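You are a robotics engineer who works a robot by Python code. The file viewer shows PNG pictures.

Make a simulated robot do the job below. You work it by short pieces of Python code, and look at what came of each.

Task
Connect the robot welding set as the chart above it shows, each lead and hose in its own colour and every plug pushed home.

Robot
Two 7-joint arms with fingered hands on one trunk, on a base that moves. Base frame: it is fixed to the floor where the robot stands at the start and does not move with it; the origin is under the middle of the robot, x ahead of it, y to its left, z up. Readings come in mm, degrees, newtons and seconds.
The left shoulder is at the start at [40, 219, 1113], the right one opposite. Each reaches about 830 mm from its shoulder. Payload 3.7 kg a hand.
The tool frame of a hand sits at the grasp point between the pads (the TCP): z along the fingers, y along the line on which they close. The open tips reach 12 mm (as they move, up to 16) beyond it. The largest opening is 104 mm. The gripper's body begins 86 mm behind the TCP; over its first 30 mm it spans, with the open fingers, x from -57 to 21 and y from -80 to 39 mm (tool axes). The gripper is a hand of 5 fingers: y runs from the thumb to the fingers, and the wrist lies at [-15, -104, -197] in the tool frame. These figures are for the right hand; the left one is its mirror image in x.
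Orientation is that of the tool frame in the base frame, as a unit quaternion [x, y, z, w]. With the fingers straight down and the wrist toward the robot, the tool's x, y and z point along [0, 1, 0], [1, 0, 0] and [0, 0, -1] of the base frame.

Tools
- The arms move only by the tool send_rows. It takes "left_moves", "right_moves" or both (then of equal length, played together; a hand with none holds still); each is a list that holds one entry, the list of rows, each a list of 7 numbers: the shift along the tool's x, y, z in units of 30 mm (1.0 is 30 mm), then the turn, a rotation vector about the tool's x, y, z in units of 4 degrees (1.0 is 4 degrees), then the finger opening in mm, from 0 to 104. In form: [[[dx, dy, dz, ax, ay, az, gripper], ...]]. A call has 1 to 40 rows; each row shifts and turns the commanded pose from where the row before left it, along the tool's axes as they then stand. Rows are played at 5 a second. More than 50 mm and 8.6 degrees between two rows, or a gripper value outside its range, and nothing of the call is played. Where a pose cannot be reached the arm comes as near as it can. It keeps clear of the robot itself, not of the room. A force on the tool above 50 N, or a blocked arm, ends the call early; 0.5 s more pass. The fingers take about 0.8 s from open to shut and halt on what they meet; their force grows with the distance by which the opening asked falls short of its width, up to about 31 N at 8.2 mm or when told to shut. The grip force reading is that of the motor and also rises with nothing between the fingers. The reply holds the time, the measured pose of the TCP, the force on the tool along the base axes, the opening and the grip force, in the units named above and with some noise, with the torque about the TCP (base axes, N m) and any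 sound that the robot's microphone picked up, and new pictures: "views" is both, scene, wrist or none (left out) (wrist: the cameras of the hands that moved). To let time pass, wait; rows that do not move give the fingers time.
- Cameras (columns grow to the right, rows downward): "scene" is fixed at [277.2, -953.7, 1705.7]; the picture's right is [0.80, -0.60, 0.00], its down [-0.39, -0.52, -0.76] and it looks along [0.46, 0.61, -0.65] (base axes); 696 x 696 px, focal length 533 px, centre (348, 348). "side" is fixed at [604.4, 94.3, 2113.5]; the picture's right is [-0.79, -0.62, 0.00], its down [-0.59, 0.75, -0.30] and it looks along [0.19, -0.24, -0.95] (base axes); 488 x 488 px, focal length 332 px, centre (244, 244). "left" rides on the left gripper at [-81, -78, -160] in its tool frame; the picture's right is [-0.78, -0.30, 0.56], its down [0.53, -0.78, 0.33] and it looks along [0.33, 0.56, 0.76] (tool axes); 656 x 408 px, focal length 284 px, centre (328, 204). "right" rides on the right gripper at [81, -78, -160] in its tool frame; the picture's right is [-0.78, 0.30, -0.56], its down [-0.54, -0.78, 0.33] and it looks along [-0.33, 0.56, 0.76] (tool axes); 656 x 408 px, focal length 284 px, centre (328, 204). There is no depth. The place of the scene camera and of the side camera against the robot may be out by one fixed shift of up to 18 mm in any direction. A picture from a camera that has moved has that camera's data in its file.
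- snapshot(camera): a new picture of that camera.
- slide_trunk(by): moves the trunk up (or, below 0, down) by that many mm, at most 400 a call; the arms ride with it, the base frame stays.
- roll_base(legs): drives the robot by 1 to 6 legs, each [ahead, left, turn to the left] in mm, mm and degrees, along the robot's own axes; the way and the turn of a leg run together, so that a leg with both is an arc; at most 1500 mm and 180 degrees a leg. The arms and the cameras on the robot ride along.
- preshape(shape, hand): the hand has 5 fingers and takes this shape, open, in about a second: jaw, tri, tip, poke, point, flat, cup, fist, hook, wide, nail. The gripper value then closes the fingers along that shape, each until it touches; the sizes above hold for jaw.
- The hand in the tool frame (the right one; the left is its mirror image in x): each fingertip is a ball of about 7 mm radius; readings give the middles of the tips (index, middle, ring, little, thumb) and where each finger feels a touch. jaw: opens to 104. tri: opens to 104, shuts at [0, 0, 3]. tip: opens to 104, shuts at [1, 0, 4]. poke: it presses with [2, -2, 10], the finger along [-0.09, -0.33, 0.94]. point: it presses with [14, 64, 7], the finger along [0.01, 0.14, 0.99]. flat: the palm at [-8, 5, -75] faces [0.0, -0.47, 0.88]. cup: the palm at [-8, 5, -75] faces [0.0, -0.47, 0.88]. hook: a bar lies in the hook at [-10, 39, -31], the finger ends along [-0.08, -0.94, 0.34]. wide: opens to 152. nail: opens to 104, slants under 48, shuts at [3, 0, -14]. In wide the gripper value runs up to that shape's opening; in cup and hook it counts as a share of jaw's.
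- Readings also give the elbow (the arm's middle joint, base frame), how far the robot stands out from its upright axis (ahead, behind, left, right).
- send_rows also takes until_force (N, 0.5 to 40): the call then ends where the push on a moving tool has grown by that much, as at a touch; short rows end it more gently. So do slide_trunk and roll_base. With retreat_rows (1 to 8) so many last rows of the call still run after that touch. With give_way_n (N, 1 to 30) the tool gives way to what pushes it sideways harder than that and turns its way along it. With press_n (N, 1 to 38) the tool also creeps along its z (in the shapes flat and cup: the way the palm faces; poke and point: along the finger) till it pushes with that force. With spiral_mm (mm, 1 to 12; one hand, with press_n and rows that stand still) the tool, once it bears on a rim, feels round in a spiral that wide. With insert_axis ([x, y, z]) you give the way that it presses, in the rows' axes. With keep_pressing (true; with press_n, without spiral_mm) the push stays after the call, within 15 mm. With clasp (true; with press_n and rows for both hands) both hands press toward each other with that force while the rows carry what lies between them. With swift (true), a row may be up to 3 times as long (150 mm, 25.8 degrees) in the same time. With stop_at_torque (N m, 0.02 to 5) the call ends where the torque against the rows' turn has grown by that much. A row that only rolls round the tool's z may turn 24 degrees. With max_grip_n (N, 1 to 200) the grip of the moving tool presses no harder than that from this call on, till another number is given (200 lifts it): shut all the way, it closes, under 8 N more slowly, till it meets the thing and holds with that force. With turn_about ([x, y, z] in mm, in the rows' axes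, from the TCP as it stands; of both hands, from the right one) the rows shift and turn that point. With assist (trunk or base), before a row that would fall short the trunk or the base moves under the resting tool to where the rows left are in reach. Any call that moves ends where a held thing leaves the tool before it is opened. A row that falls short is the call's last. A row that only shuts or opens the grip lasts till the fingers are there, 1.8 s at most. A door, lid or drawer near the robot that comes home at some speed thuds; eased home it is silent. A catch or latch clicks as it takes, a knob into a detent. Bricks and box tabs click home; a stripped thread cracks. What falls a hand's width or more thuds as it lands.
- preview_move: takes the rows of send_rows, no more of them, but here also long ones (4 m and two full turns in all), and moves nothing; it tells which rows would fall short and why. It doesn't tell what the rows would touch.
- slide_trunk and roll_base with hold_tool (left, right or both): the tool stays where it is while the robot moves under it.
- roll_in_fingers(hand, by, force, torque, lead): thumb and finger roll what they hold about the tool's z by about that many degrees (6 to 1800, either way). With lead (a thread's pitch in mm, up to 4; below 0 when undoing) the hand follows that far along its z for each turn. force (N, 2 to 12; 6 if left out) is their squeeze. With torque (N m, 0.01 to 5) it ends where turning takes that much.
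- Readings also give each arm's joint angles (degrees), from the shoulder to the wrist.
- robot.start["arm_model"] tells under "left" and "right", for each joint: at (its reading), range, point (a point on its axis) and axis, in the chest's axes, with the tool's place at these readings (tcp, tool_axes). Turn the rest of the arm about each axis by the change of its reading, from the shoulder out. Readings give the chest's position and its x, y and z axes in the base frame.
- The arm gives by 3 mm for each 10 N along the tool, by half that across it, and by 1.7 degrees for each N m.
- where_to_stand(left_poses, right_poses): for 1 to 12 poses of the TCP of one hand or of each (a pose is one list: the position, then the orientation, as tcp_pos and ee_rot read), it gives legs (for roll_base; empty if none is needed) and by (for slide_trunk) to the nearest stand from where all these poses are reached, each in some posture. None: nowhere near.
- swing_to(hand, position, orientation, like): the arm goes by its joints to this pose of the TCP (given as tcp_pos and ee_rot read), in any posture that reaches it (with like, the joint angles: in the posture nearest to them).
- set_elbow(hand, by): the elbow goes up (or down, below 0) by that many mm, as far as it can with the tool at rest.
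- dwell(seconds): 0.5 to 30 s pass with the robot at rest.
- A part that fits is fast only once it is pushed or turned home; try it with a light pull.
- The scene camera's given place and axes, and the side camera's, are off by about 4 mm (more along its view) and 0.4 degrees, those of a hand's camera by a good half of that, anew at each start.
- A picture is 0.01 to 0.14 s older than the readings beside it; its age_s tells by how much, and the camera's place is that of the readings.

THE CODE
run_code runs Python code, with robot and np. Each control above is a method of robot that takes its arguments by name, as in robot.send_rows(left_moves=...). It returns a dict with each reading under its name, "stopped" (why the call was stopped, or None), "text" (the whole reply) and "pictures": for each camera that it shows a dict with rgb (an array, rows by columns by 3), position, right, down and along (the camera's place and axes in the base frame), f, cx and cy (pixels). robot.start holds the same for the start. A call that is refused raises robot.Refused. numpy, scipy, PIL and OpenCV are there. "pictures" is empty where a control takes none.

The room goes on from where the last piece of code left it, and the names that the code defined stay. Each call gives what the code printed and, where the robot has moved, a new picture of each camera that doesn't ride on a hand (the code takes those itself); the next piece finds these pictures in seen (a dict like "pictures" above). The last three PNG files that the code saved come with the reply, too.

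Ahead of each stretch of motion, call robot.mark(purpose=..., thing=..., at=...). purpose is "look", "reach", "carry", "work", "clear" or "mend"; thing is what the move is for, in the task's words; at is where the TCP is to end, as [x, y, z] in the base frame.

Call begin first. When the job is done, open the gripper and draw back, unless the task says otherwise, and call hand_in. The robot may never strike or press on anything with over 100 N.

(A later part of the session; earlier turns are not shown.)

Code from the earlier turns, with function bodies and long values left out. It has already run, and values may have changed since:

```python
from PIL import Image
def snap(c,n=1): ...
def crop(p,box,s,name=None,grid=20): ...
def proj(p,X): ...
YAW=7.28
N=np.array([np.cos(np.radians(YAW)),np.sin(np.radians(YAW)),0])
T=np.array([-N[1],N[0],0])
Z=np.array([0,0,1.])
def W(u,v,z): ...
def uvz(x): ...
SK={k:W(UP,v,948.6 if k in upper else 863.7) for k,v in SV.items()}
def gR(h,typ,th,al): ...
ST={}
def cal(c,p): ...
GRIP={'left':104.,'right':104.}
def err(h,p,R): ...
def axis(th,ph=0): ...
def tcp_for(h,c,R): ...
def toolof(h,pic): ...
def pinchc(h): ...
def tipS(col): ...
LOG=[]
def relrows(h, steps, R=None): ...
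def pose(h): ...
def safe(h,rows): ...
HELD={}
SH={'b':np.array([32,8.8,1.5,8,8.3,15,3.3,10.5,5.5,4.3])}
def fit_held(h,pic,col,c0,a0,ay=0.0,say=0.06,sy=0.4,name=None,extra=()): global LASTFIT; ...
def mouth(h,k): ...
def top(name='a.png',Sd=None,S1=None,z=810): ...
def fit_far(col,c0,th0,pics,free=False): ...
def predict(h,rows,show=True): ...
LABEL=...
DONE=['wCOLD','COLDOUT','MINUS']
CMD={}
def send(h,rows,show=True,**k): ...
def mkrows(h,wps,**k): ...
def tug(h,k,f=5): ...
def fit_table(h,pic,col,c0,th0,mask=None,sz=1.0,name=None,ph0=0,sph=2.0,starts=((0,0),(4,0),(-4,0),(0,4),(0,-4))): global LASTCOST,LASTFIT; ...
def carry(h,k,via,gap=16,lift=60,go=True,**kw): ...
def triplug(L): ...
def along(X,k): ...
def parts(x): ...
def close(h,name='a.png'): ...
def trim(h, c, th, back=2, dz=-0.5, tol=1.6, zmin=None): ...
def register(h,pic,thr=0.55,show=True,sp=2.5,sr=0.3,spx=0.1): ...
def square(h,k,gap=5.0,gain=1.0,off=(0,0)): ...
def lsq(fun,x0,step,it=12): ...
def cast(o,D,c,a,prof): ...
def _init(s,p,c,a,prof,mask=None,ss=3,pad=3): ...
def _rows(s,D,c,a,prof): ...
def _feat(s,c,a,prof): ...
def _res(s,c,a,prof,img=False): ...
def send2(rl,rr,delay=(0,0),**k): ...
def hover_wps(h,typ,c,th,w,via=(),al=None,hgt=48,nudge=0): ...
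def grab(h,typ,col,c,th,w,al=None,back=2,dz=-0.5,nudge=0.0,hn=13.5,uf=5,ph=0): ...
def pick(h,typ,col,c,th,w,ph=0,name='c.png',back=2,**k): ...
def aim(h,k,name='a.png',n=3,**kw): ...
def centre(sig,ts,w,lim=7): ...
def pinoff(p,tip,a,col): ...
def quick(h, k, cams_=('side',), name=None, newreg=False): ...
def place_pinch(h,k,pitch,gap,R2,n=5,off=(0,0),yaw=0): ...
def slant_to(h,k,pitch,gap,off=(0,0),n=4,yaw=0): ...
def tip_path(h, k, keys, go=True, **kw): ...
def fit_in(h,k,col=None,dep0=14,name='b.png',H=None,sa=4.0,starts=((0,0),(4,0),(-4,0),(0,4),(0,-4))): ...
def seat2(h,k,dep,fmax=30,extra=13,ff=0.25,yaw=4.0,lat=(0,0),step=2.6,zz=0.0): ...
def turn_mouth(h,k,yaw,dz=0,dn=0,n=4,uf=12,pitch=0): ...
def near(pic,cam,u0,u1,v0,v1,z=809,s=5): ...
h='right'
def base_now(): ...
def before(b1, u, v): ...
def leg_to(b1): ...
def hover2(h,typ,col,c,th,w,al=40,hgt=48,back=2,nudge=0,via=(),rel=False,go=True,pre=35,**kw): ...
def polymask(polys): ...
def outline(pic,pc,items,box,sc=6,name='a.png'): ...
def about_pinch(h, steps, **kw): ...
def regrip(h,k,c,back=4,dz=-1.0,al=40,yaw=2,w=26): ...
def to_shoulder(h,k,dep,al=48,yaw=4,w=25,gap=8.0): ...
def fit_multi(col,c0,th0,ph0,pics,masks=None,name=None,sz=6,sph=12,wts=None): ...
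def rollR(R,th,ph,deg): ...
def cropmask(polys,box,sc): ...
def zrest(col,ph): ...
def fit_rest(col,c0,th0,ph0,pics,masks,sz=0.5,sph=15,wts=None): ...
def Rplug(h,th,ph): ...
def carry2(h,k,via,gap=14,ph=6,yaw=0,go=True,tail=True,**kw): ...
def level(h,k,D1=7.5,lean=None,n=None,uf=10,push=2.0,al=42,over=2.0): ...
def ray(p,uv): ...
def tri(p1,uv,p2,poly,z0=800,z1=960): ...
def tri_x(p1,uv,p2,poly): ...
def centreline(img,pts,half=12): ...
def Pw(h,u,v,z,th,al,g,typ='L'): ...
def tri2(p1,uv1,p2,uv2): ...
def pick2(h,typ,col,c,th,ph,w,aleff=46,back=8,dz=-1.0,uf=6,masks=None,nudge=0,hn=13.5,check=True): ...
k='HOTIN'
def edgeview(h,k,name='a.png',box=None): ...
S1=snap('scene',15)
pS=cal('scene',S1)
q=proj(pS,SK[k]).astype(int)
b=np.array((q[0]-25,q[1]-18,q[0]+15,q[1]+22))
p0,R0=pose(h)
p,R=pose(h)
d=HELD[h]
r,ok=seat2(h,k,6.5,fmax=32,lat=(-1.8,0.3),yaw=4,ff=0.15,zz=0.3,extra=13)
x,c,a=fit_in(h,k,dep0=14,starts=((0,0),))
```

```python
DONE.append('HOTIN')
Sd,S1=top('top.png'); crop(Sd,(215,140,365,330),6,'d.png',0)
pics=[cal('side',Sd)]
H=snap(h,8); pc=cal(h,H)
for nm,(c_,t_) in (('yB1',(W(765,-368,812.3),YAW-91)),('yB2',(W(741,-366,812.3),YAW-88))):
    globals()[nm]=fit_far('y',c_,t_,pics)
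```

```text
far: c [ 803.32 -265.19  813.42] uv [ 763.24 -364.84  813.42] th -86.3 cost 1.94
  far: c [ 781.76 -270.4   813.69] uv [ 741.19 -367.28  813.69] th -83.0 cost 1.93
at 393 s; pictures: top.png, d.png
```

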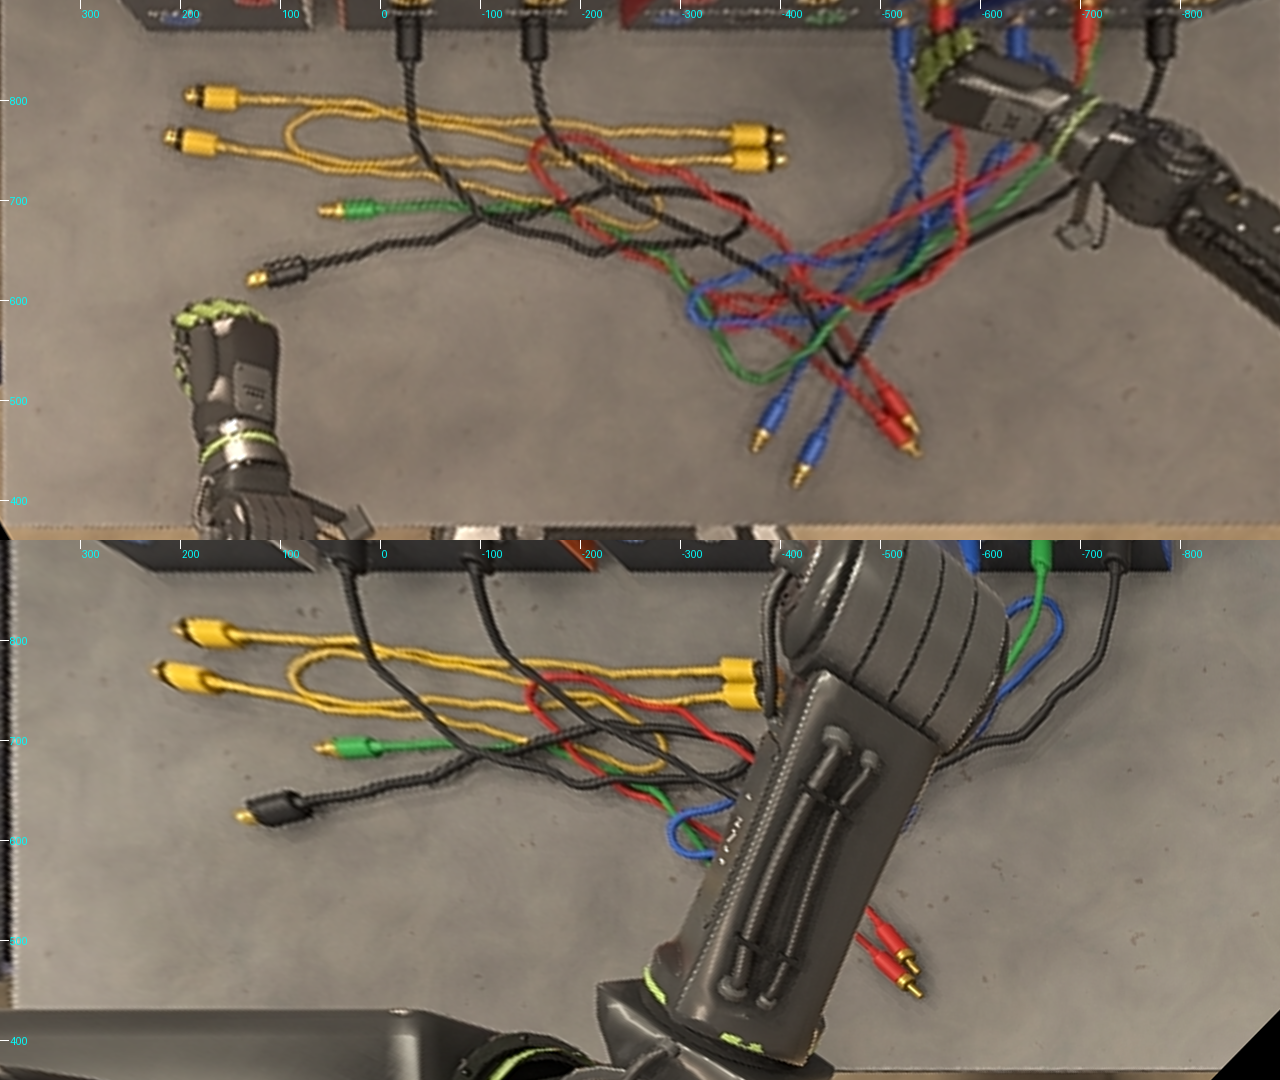

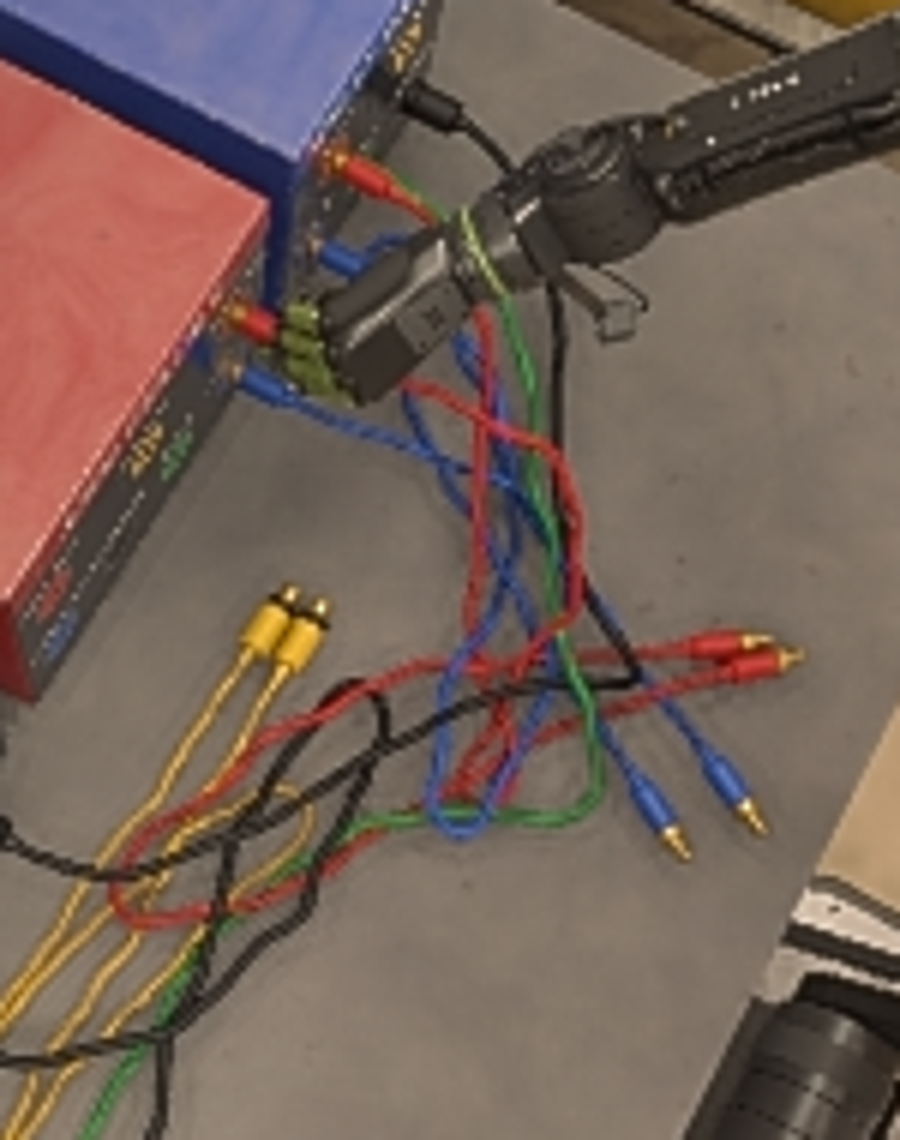

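```python
def Pi(h,u,v,z,th,al,w,fing=0):
    # pose that puts the index (0) or thumb (1) tip at u,v,z
    Rg=gR(h,'L',YAW+th,al); t=np.array([0,(w/2+7.6)*(1 if fing==0 else -1),3.6])
    return (W(u,v,z)-Rg@t,Rg,w)
CMD[h]=None; p,R=pose(h); GRIP[h]=32
wps=[(p-25*N+45*Z,R,32),Pi(h,765,-400,975,-55,32,26),Pi(h,753,-331,900,-91,28,20),Pi(h,753,-331,858,-91,28,20)]
rows=[[0,0,0,0,0,0,32.]]+mkrows(h,wps,vmax=36); predict(h,rows); print(len(rows))
if safe(h,rows):
    robot.mark(purpose="clear",thing="red plug",at=list(wps[0][0])); send(h,rows[:1],show=False)
    robot.mark(purpose="reach",thing="yellow plug",at=list(W(741,-360,815))); r=send(h,rows[1:])
    H=snap(h,8); LOG.append(('above y',H,dict(ST))); pc=cal(h,H); print(np.array(ST[h+'_fingertips'])[[0,4]])
    b=np.array((170,130,390,350)); outline(H,pc,[(W(765.3,-366.5,812.3),axis(YAW-91),SH['y']),(W(741,-367,812.3),axis(YAW-90),SH['y'])],b,4,'a.png')
```

```text
predicted q [  86.   -4. -106.   75.   49.  -93.   75.] e 0.0 elbow [ 557. -520. 1124.] lowest 1124
19
t 399.1 stopped: None
  right uvz [ 731.75 -330.29  863.3 ] F [0.11 0.09 0.2 ] w 20.6 g 0.1 q [83.0, -2.2, -100.9, 75.6, 44.5, -96.1, 72.5] elb [ 556. -531. 1107.]
  | right joints allow a turn about the tool's z of: [50.0, -110.0]
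[[  2.2  17.    3.4]
 [ -0.2 -18.3   2.6]]
at 399 s; pictures: scene, side, a.png
```

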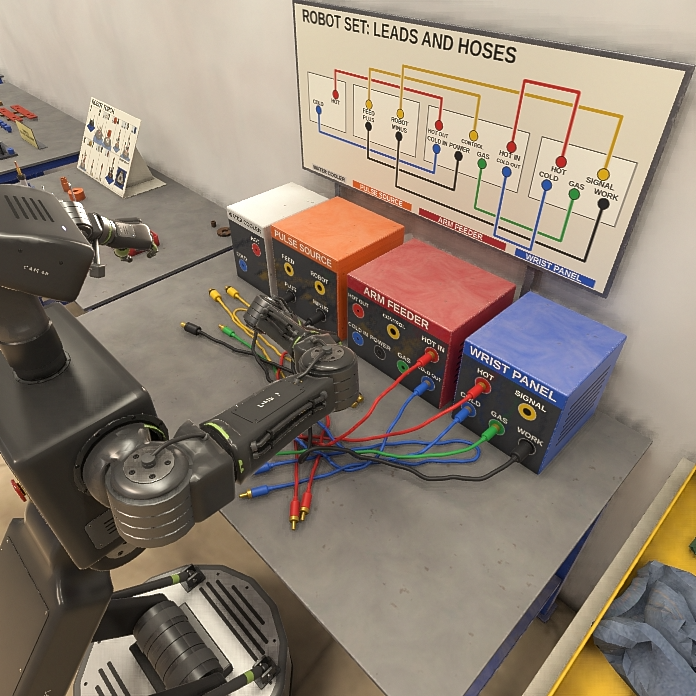

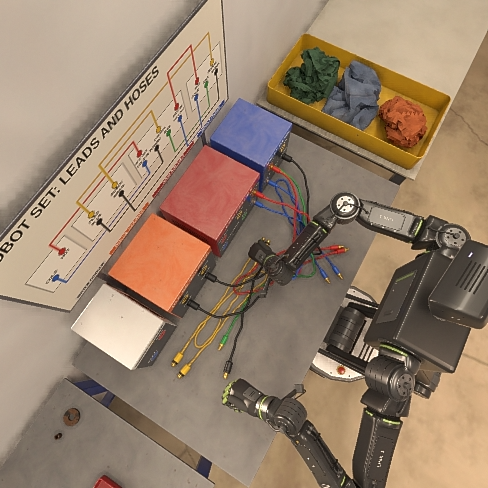

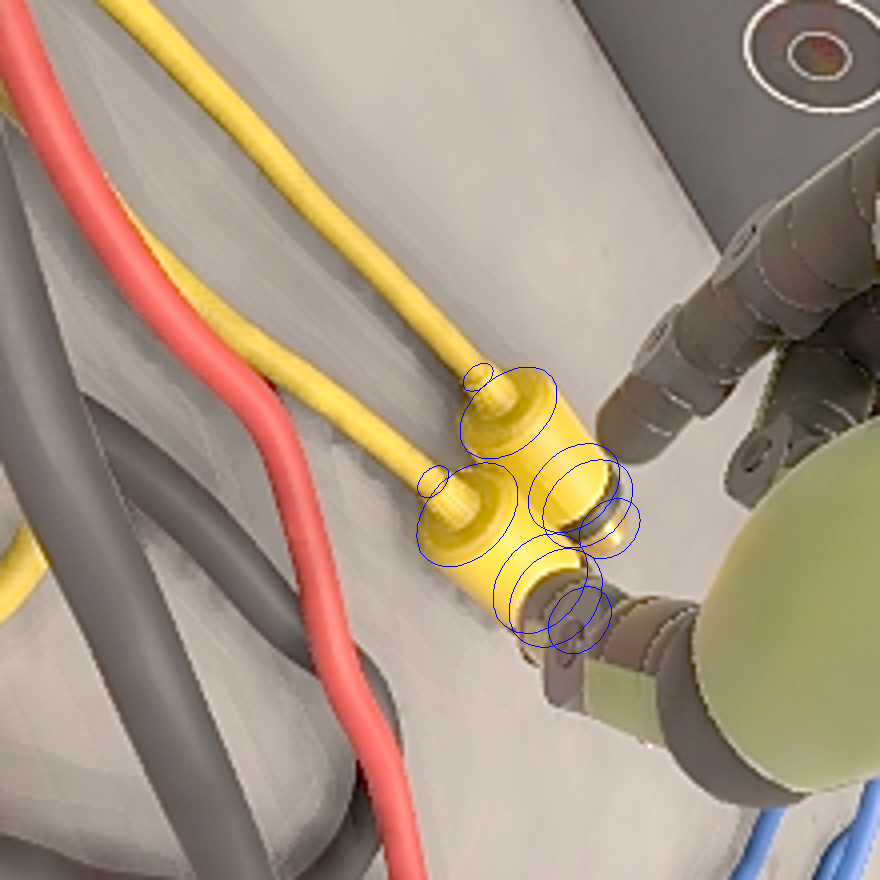

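```python
cy=W(741,-367,812.3); thy=YAW-90
Rg=gR(h,'L',thy,42); ptg=tcp_for(h,cy-8*axis(thy)-1.2*Z,Rg)
CMD[h]=None
wps=[Pi(h,753,-331,832,-91,28,14),Pi(h,753.5,-331,811,-91,28,14),Pi(h,779,-333,810.5,-91,32,34),(ptg+12*T+3*N,Rg,32),(ptg,Rg,32)]
rows=mkrows(h,wps,vmax=8,wmax=5,ease=1,blend=0.25); predict(h,rows); print(len(rows))
if safe(h,rows):
    r=send(h,rows,until_force=8); err(h,ptg,Rg)
    H=snap(h,8); LOG.append(('open y',H,dict(ST))); pc=cal(h,H); print(np.array(ST[h+'_fingertips'])[[0,4]])
    b=np.array((240,170,390,330)); outline(H,pc,[(cy,axis(thy),SH['y'])],b,5,'a.png')
```

```text
predicted q [  78.   -8. -110.   64.   41.  -96.   67.] e 0.0 elbow [ 545. -493. 1080.] lowest 1079
13
t 403.1 stopped: None
  right uvz [ 740.55 -356.82  813.3 ] F [-0.61  0.78  0.1 ] w 32.0 g 0.0 q [68.3, -6.2, -94.2, 63.5, 22.5, -102.1, 57.8] elb [ 534. -506. 1033.]
  | right_touch: [[0.9, 35.8, -17.4], -, -, -, -]
  | right joints allow a turn about the tool's z of: [30.0, -100.0]
  err uvz [-0.31 -1.12 -0.35] rot [ 0.13 -0.06 -0.3 ]
[[ -0.3  22.9   4. ]
 [ -0.4 -23.8   3.5]]
at 403 s; pictures: scene, side, a.png
```

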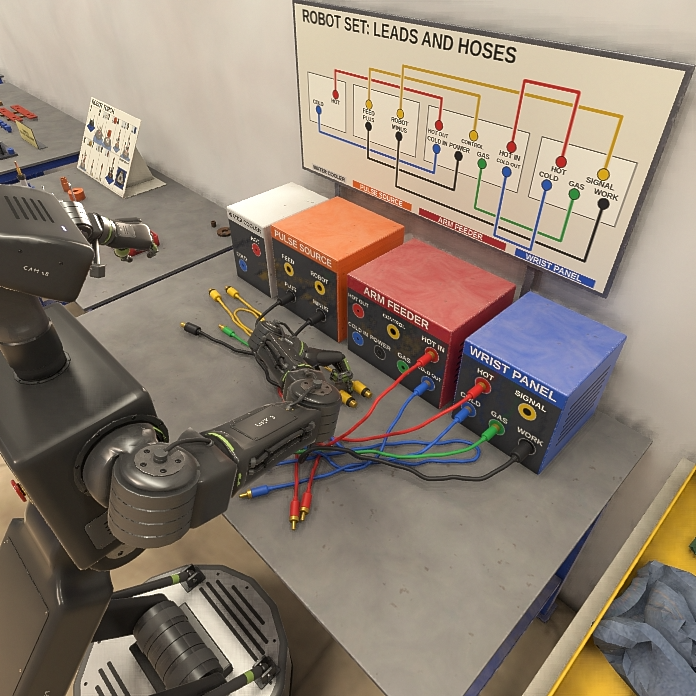

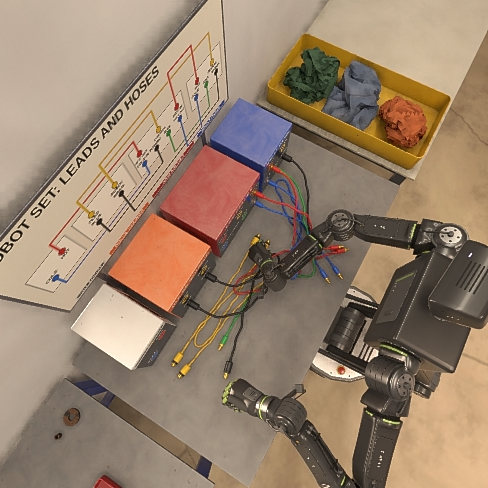

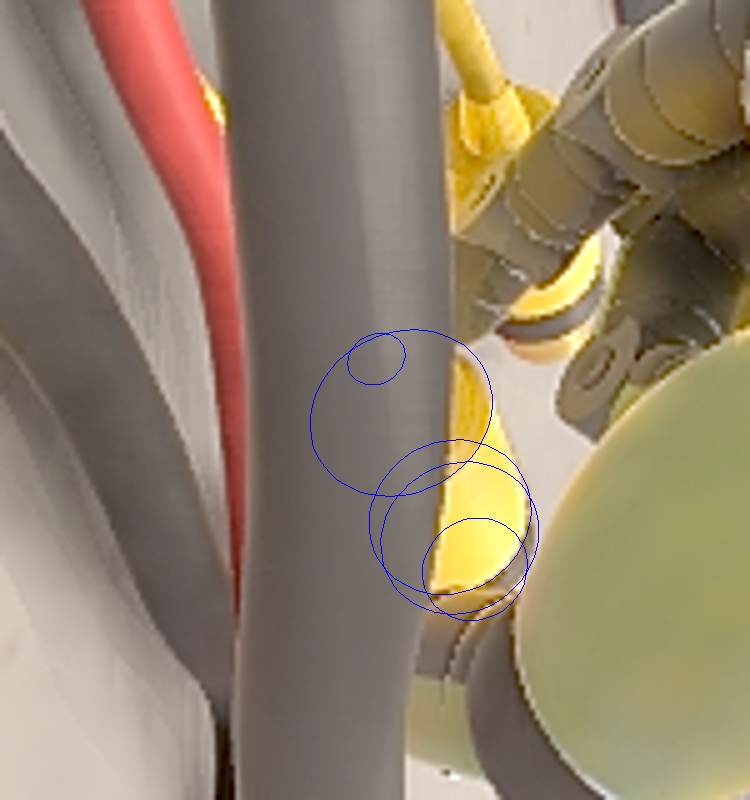

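```python
p,R=toolof(h,H); cT=R.T@(cy-p); cT[1]=0; HELD[h]=dict(col='y',typ='L',cT=cT,cT0=cT,aT=R.T@axis(thy),al=42)
r=send(h,[[0,0,0,0,0,0,0.]]); t=np.array(ST[h+'_fingertips']); print(t[[0,4]],'spacing',t[0,1]-t[4,1])
HELD[h]['cT'][1]=(t[0,1]+t[4,1])/2
H=snap(h,4); Image.fromarray(H['rgb']).save('h.png'); Sd,S1=top('top.png')
```

```text
t 404.7 stopped: None
  right uvz [ 740.65 -356.83  813.  ] F [-0.45 -1.15  0.5 ] w 15.7 g 31.1 q [68.3, -6.3, -94.2, 63.4, 22.6, -102.1, 57.8] elb [ 534. -506. 1033.]
  | left_mean force: [-0.2, -0.05, 0.05]
  | right_mean force: [0.2, -0.25, 0.02]
  | right_touch: [[0.0, 12.0, 2.3], -, -, -, [-0.8, -9.0, 1.1]]
  | right joints allow a turn about the tool's z of: [30.0, -100.0]
[[  1.2  14.8   2.8]
 [ -0.3 -13.8   1.8]] spacing 28.6
at 405 s; pictures: scene, side, h.png, top.png
```

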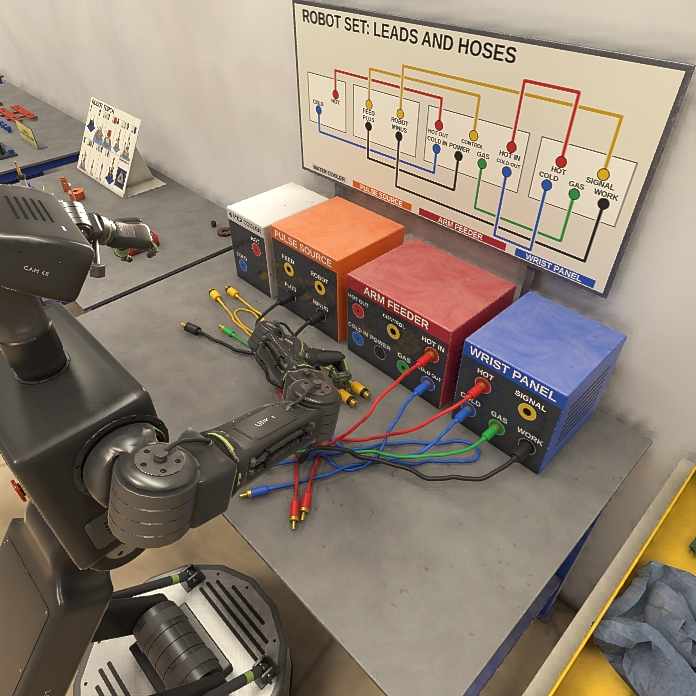

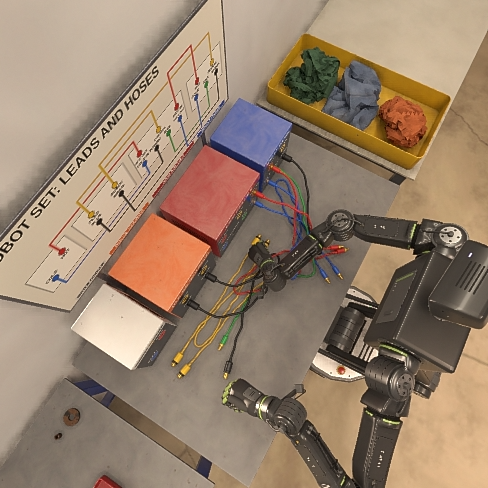

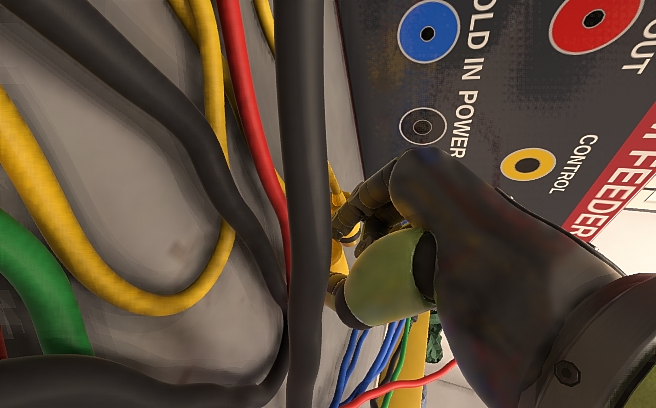

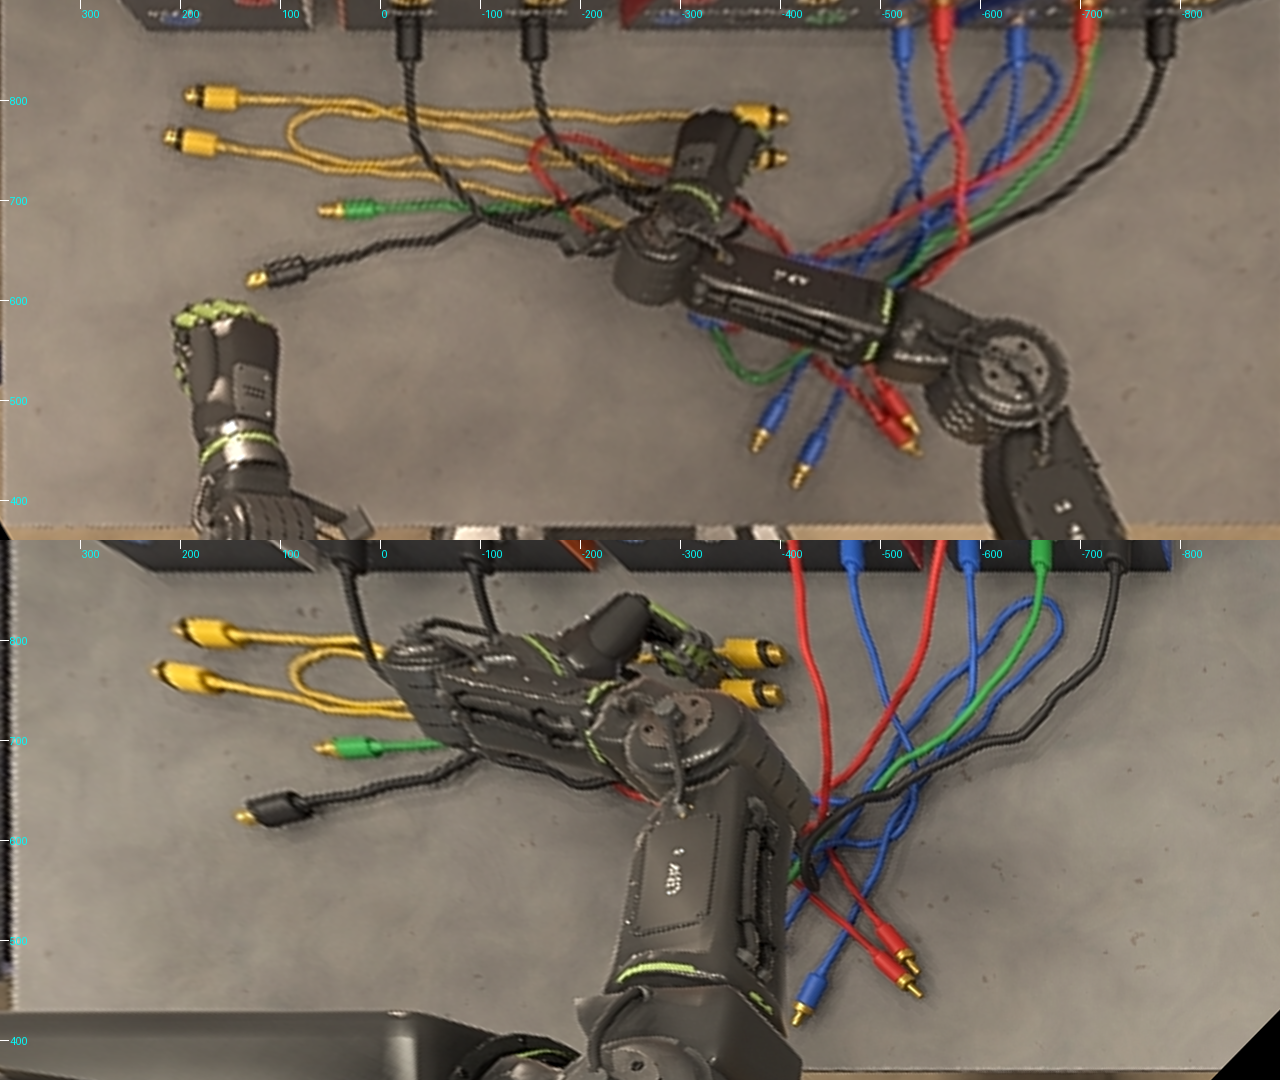

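```python
def Pp(h,u,v,z,th,ph): R_=Rplug(h,th,ph); return (W(u,v,z)-R_@pinchc(h),R_,0)
k='SIGNAL'; CMD[h]=None
rows=mkrows(h,[Pp(h,738,-380,865,-90,8),Pp(h,692,-470,965,-100,18),Pp(h,635,-670,975,-105,10),Pp(h,605,-880,940,-100,3)],vmax=36); predict(h,rows); print(len(rows))
if safe(h,rows):
    robot.mark(purpose="carry",thing="yellow plug to "+LABEL[k],at=list(SK[k]-30*N))
    r=send(h,rows); print(np.array(ST[h+'_fingertips'])[[0,4]])
    H=snap(h,4); Sd,S1=top('top.png'); p,R=toolof(h,H); d=HELD[h]
    cW,aW,cT,aT=fit_held(h,H,'y',p+R@d['cT0'],R@d['aT']); Image.fromarray(np.hstack([LASTFIT,H['rgb']])).save('a.png')
```

```text
predicted q [ 131.   87. -145.  120.   28.  -80.   40.] e 0.0 elbow [ 275. -872. 1159.] lowest 1037
20
t 409.8 stopped: None
  right uvz [ 605.37 -875.27  941.  ] F [ 0.83  1.   -0.2 ] w 15.7 g 30.6 q [113.8, 86.6, -126.5, 121.3, 27.7, -82.4, 39.8] elb [ 278. -877. 1152.]
  | right_touch: [[0.7, 12.0, 2.1], -, -, -, [-0.6, -9.1, 0.8]]
  | right joints allow a turn about the tool's z of: [70.0, -210.0]
[[  1.2  14.8   2.8]
 [  0.1 -13.1   2.1]]
  held: yaw -106.2 pitch 6.4 cost 1.59 | tool c [-9.44  0.77  5.1 ] a [-0.775, -0.1, 0.624] pinch s=-9.5 off [ 2.74 -0.87  3.27]
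at 410 s; pictures: scene, side, top.png, a.png
```

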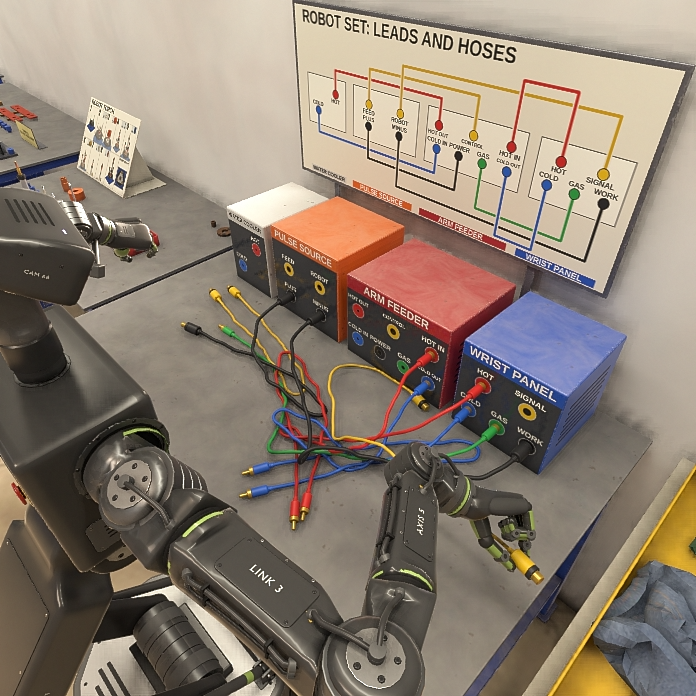

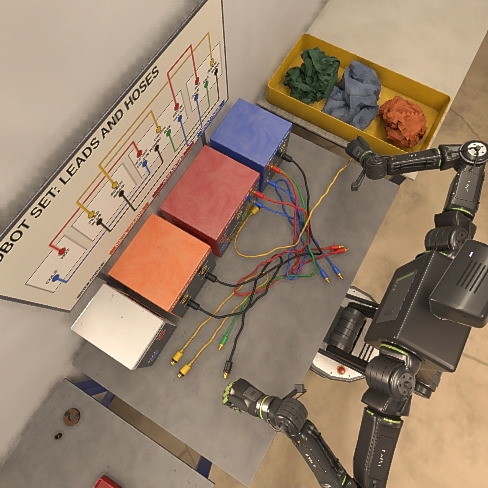

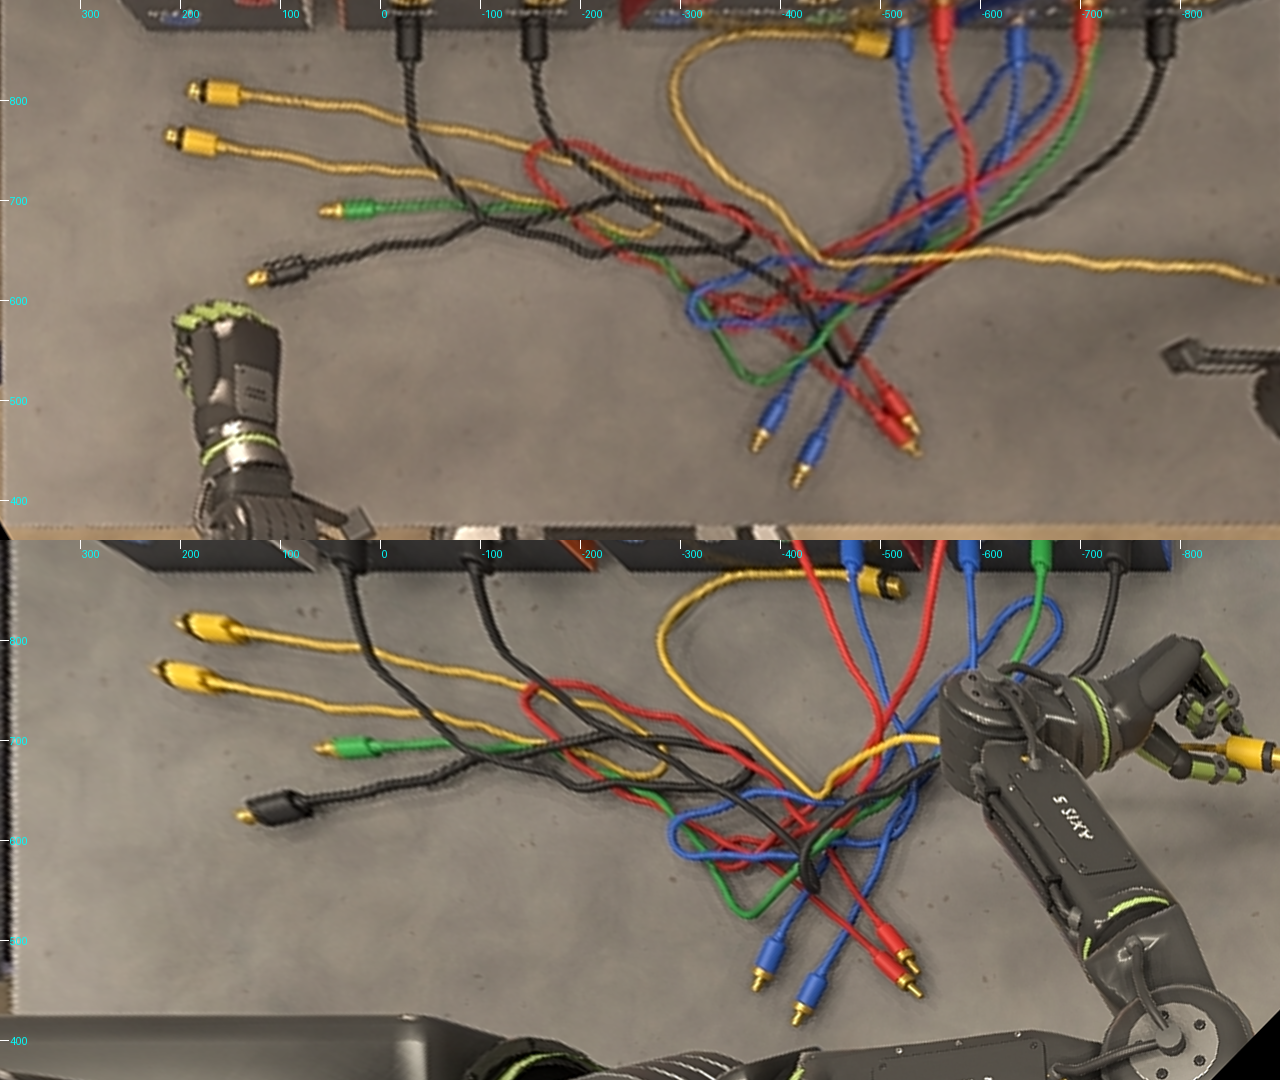

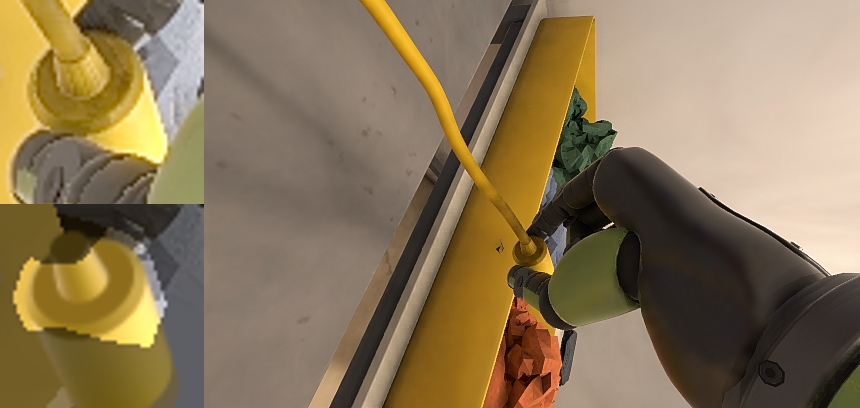

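```python
d.update(cT=cT,cT0=cT,aT=aT)
r=carry2(h,k,[(690,-810,960,-55,3),(765,-740,952,-8,0)],ph=0,vmax=36)
if r and not r['stopped']:
    e=quick(h,k,name='b.png',newreg=True); print(np.array(ST[h+'_fingertips'])[[0,4]]); H=edgeview(h,k); top('top.png')
```

```text
predicted q [  96.   58. -112.   58.  153.  -58. -132.] e 0.0 elbow [ 424. -818. 1163.] lowest 1141
  rows 20
t 414.8 stopped: None
  right uvz [ 813.81 -733.54  946.7 ] F [ 0.21 -0.73 -0.6 ] w 15.7 g 31.5 q [88.4, 59.4, -95.9, 58.2, 142.5, -60.4, -127.1] elb [ 420. -822. 1146.]
  | right_touch: [[0.1, 11.7, 1.4], -, -, -, [-0.6, -8.7, 1.2]]
  | right joints allow a turn about the tool's z of: [100.0, -90.0]
  err uvz [ 0.56 -1.06  3.81] rot [ 0.11 -0.14  0.08]
  scores {'cHOT': 0.2, 'cCOLD': 0.14, 'FEED': 0.13, 'ROBOT': 0.22, 'MINUS': 0.25, 'HOTOUT': 0.55, 'COLDIN': 0.5, 'POWER': 0.57, 'CONTROL': 0.45, 'fGAS': 0.52, 'HOTIN': 0.72, 'COLDOUT': 0.68, 'wHOT': 0.14, 'wCOLD': 0.43, 'wGAS': 0.79, 'SIGNAL': 0.25, 'WORK': 0.73}
  reg ['HOTOUT', 'COLDIN', 'POWER', 'CONTROL', 'fGAS', 'HOTIN', 'COLDOUT', 'wCOLD', 'wGAS', 'WORK'] [-1.    0.95 -0.1 ] [ 0.09  0.03 -0.08] sd [0.5 0.3 0.5] rms 0.04
  tip-socket [-11.63  -0.77   3.68] yaw 2.1 pitch -1.1 cost 1.18 alpha 40 aT [-0.76 -0.06  0.64] pin res [(0.3, 37)]
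[[ -0.3  15.1   2.7]
 [  0.1 -13.1   2.1]]
at 415 s; pictures: scene, side, b.png, a.png, top.png
```

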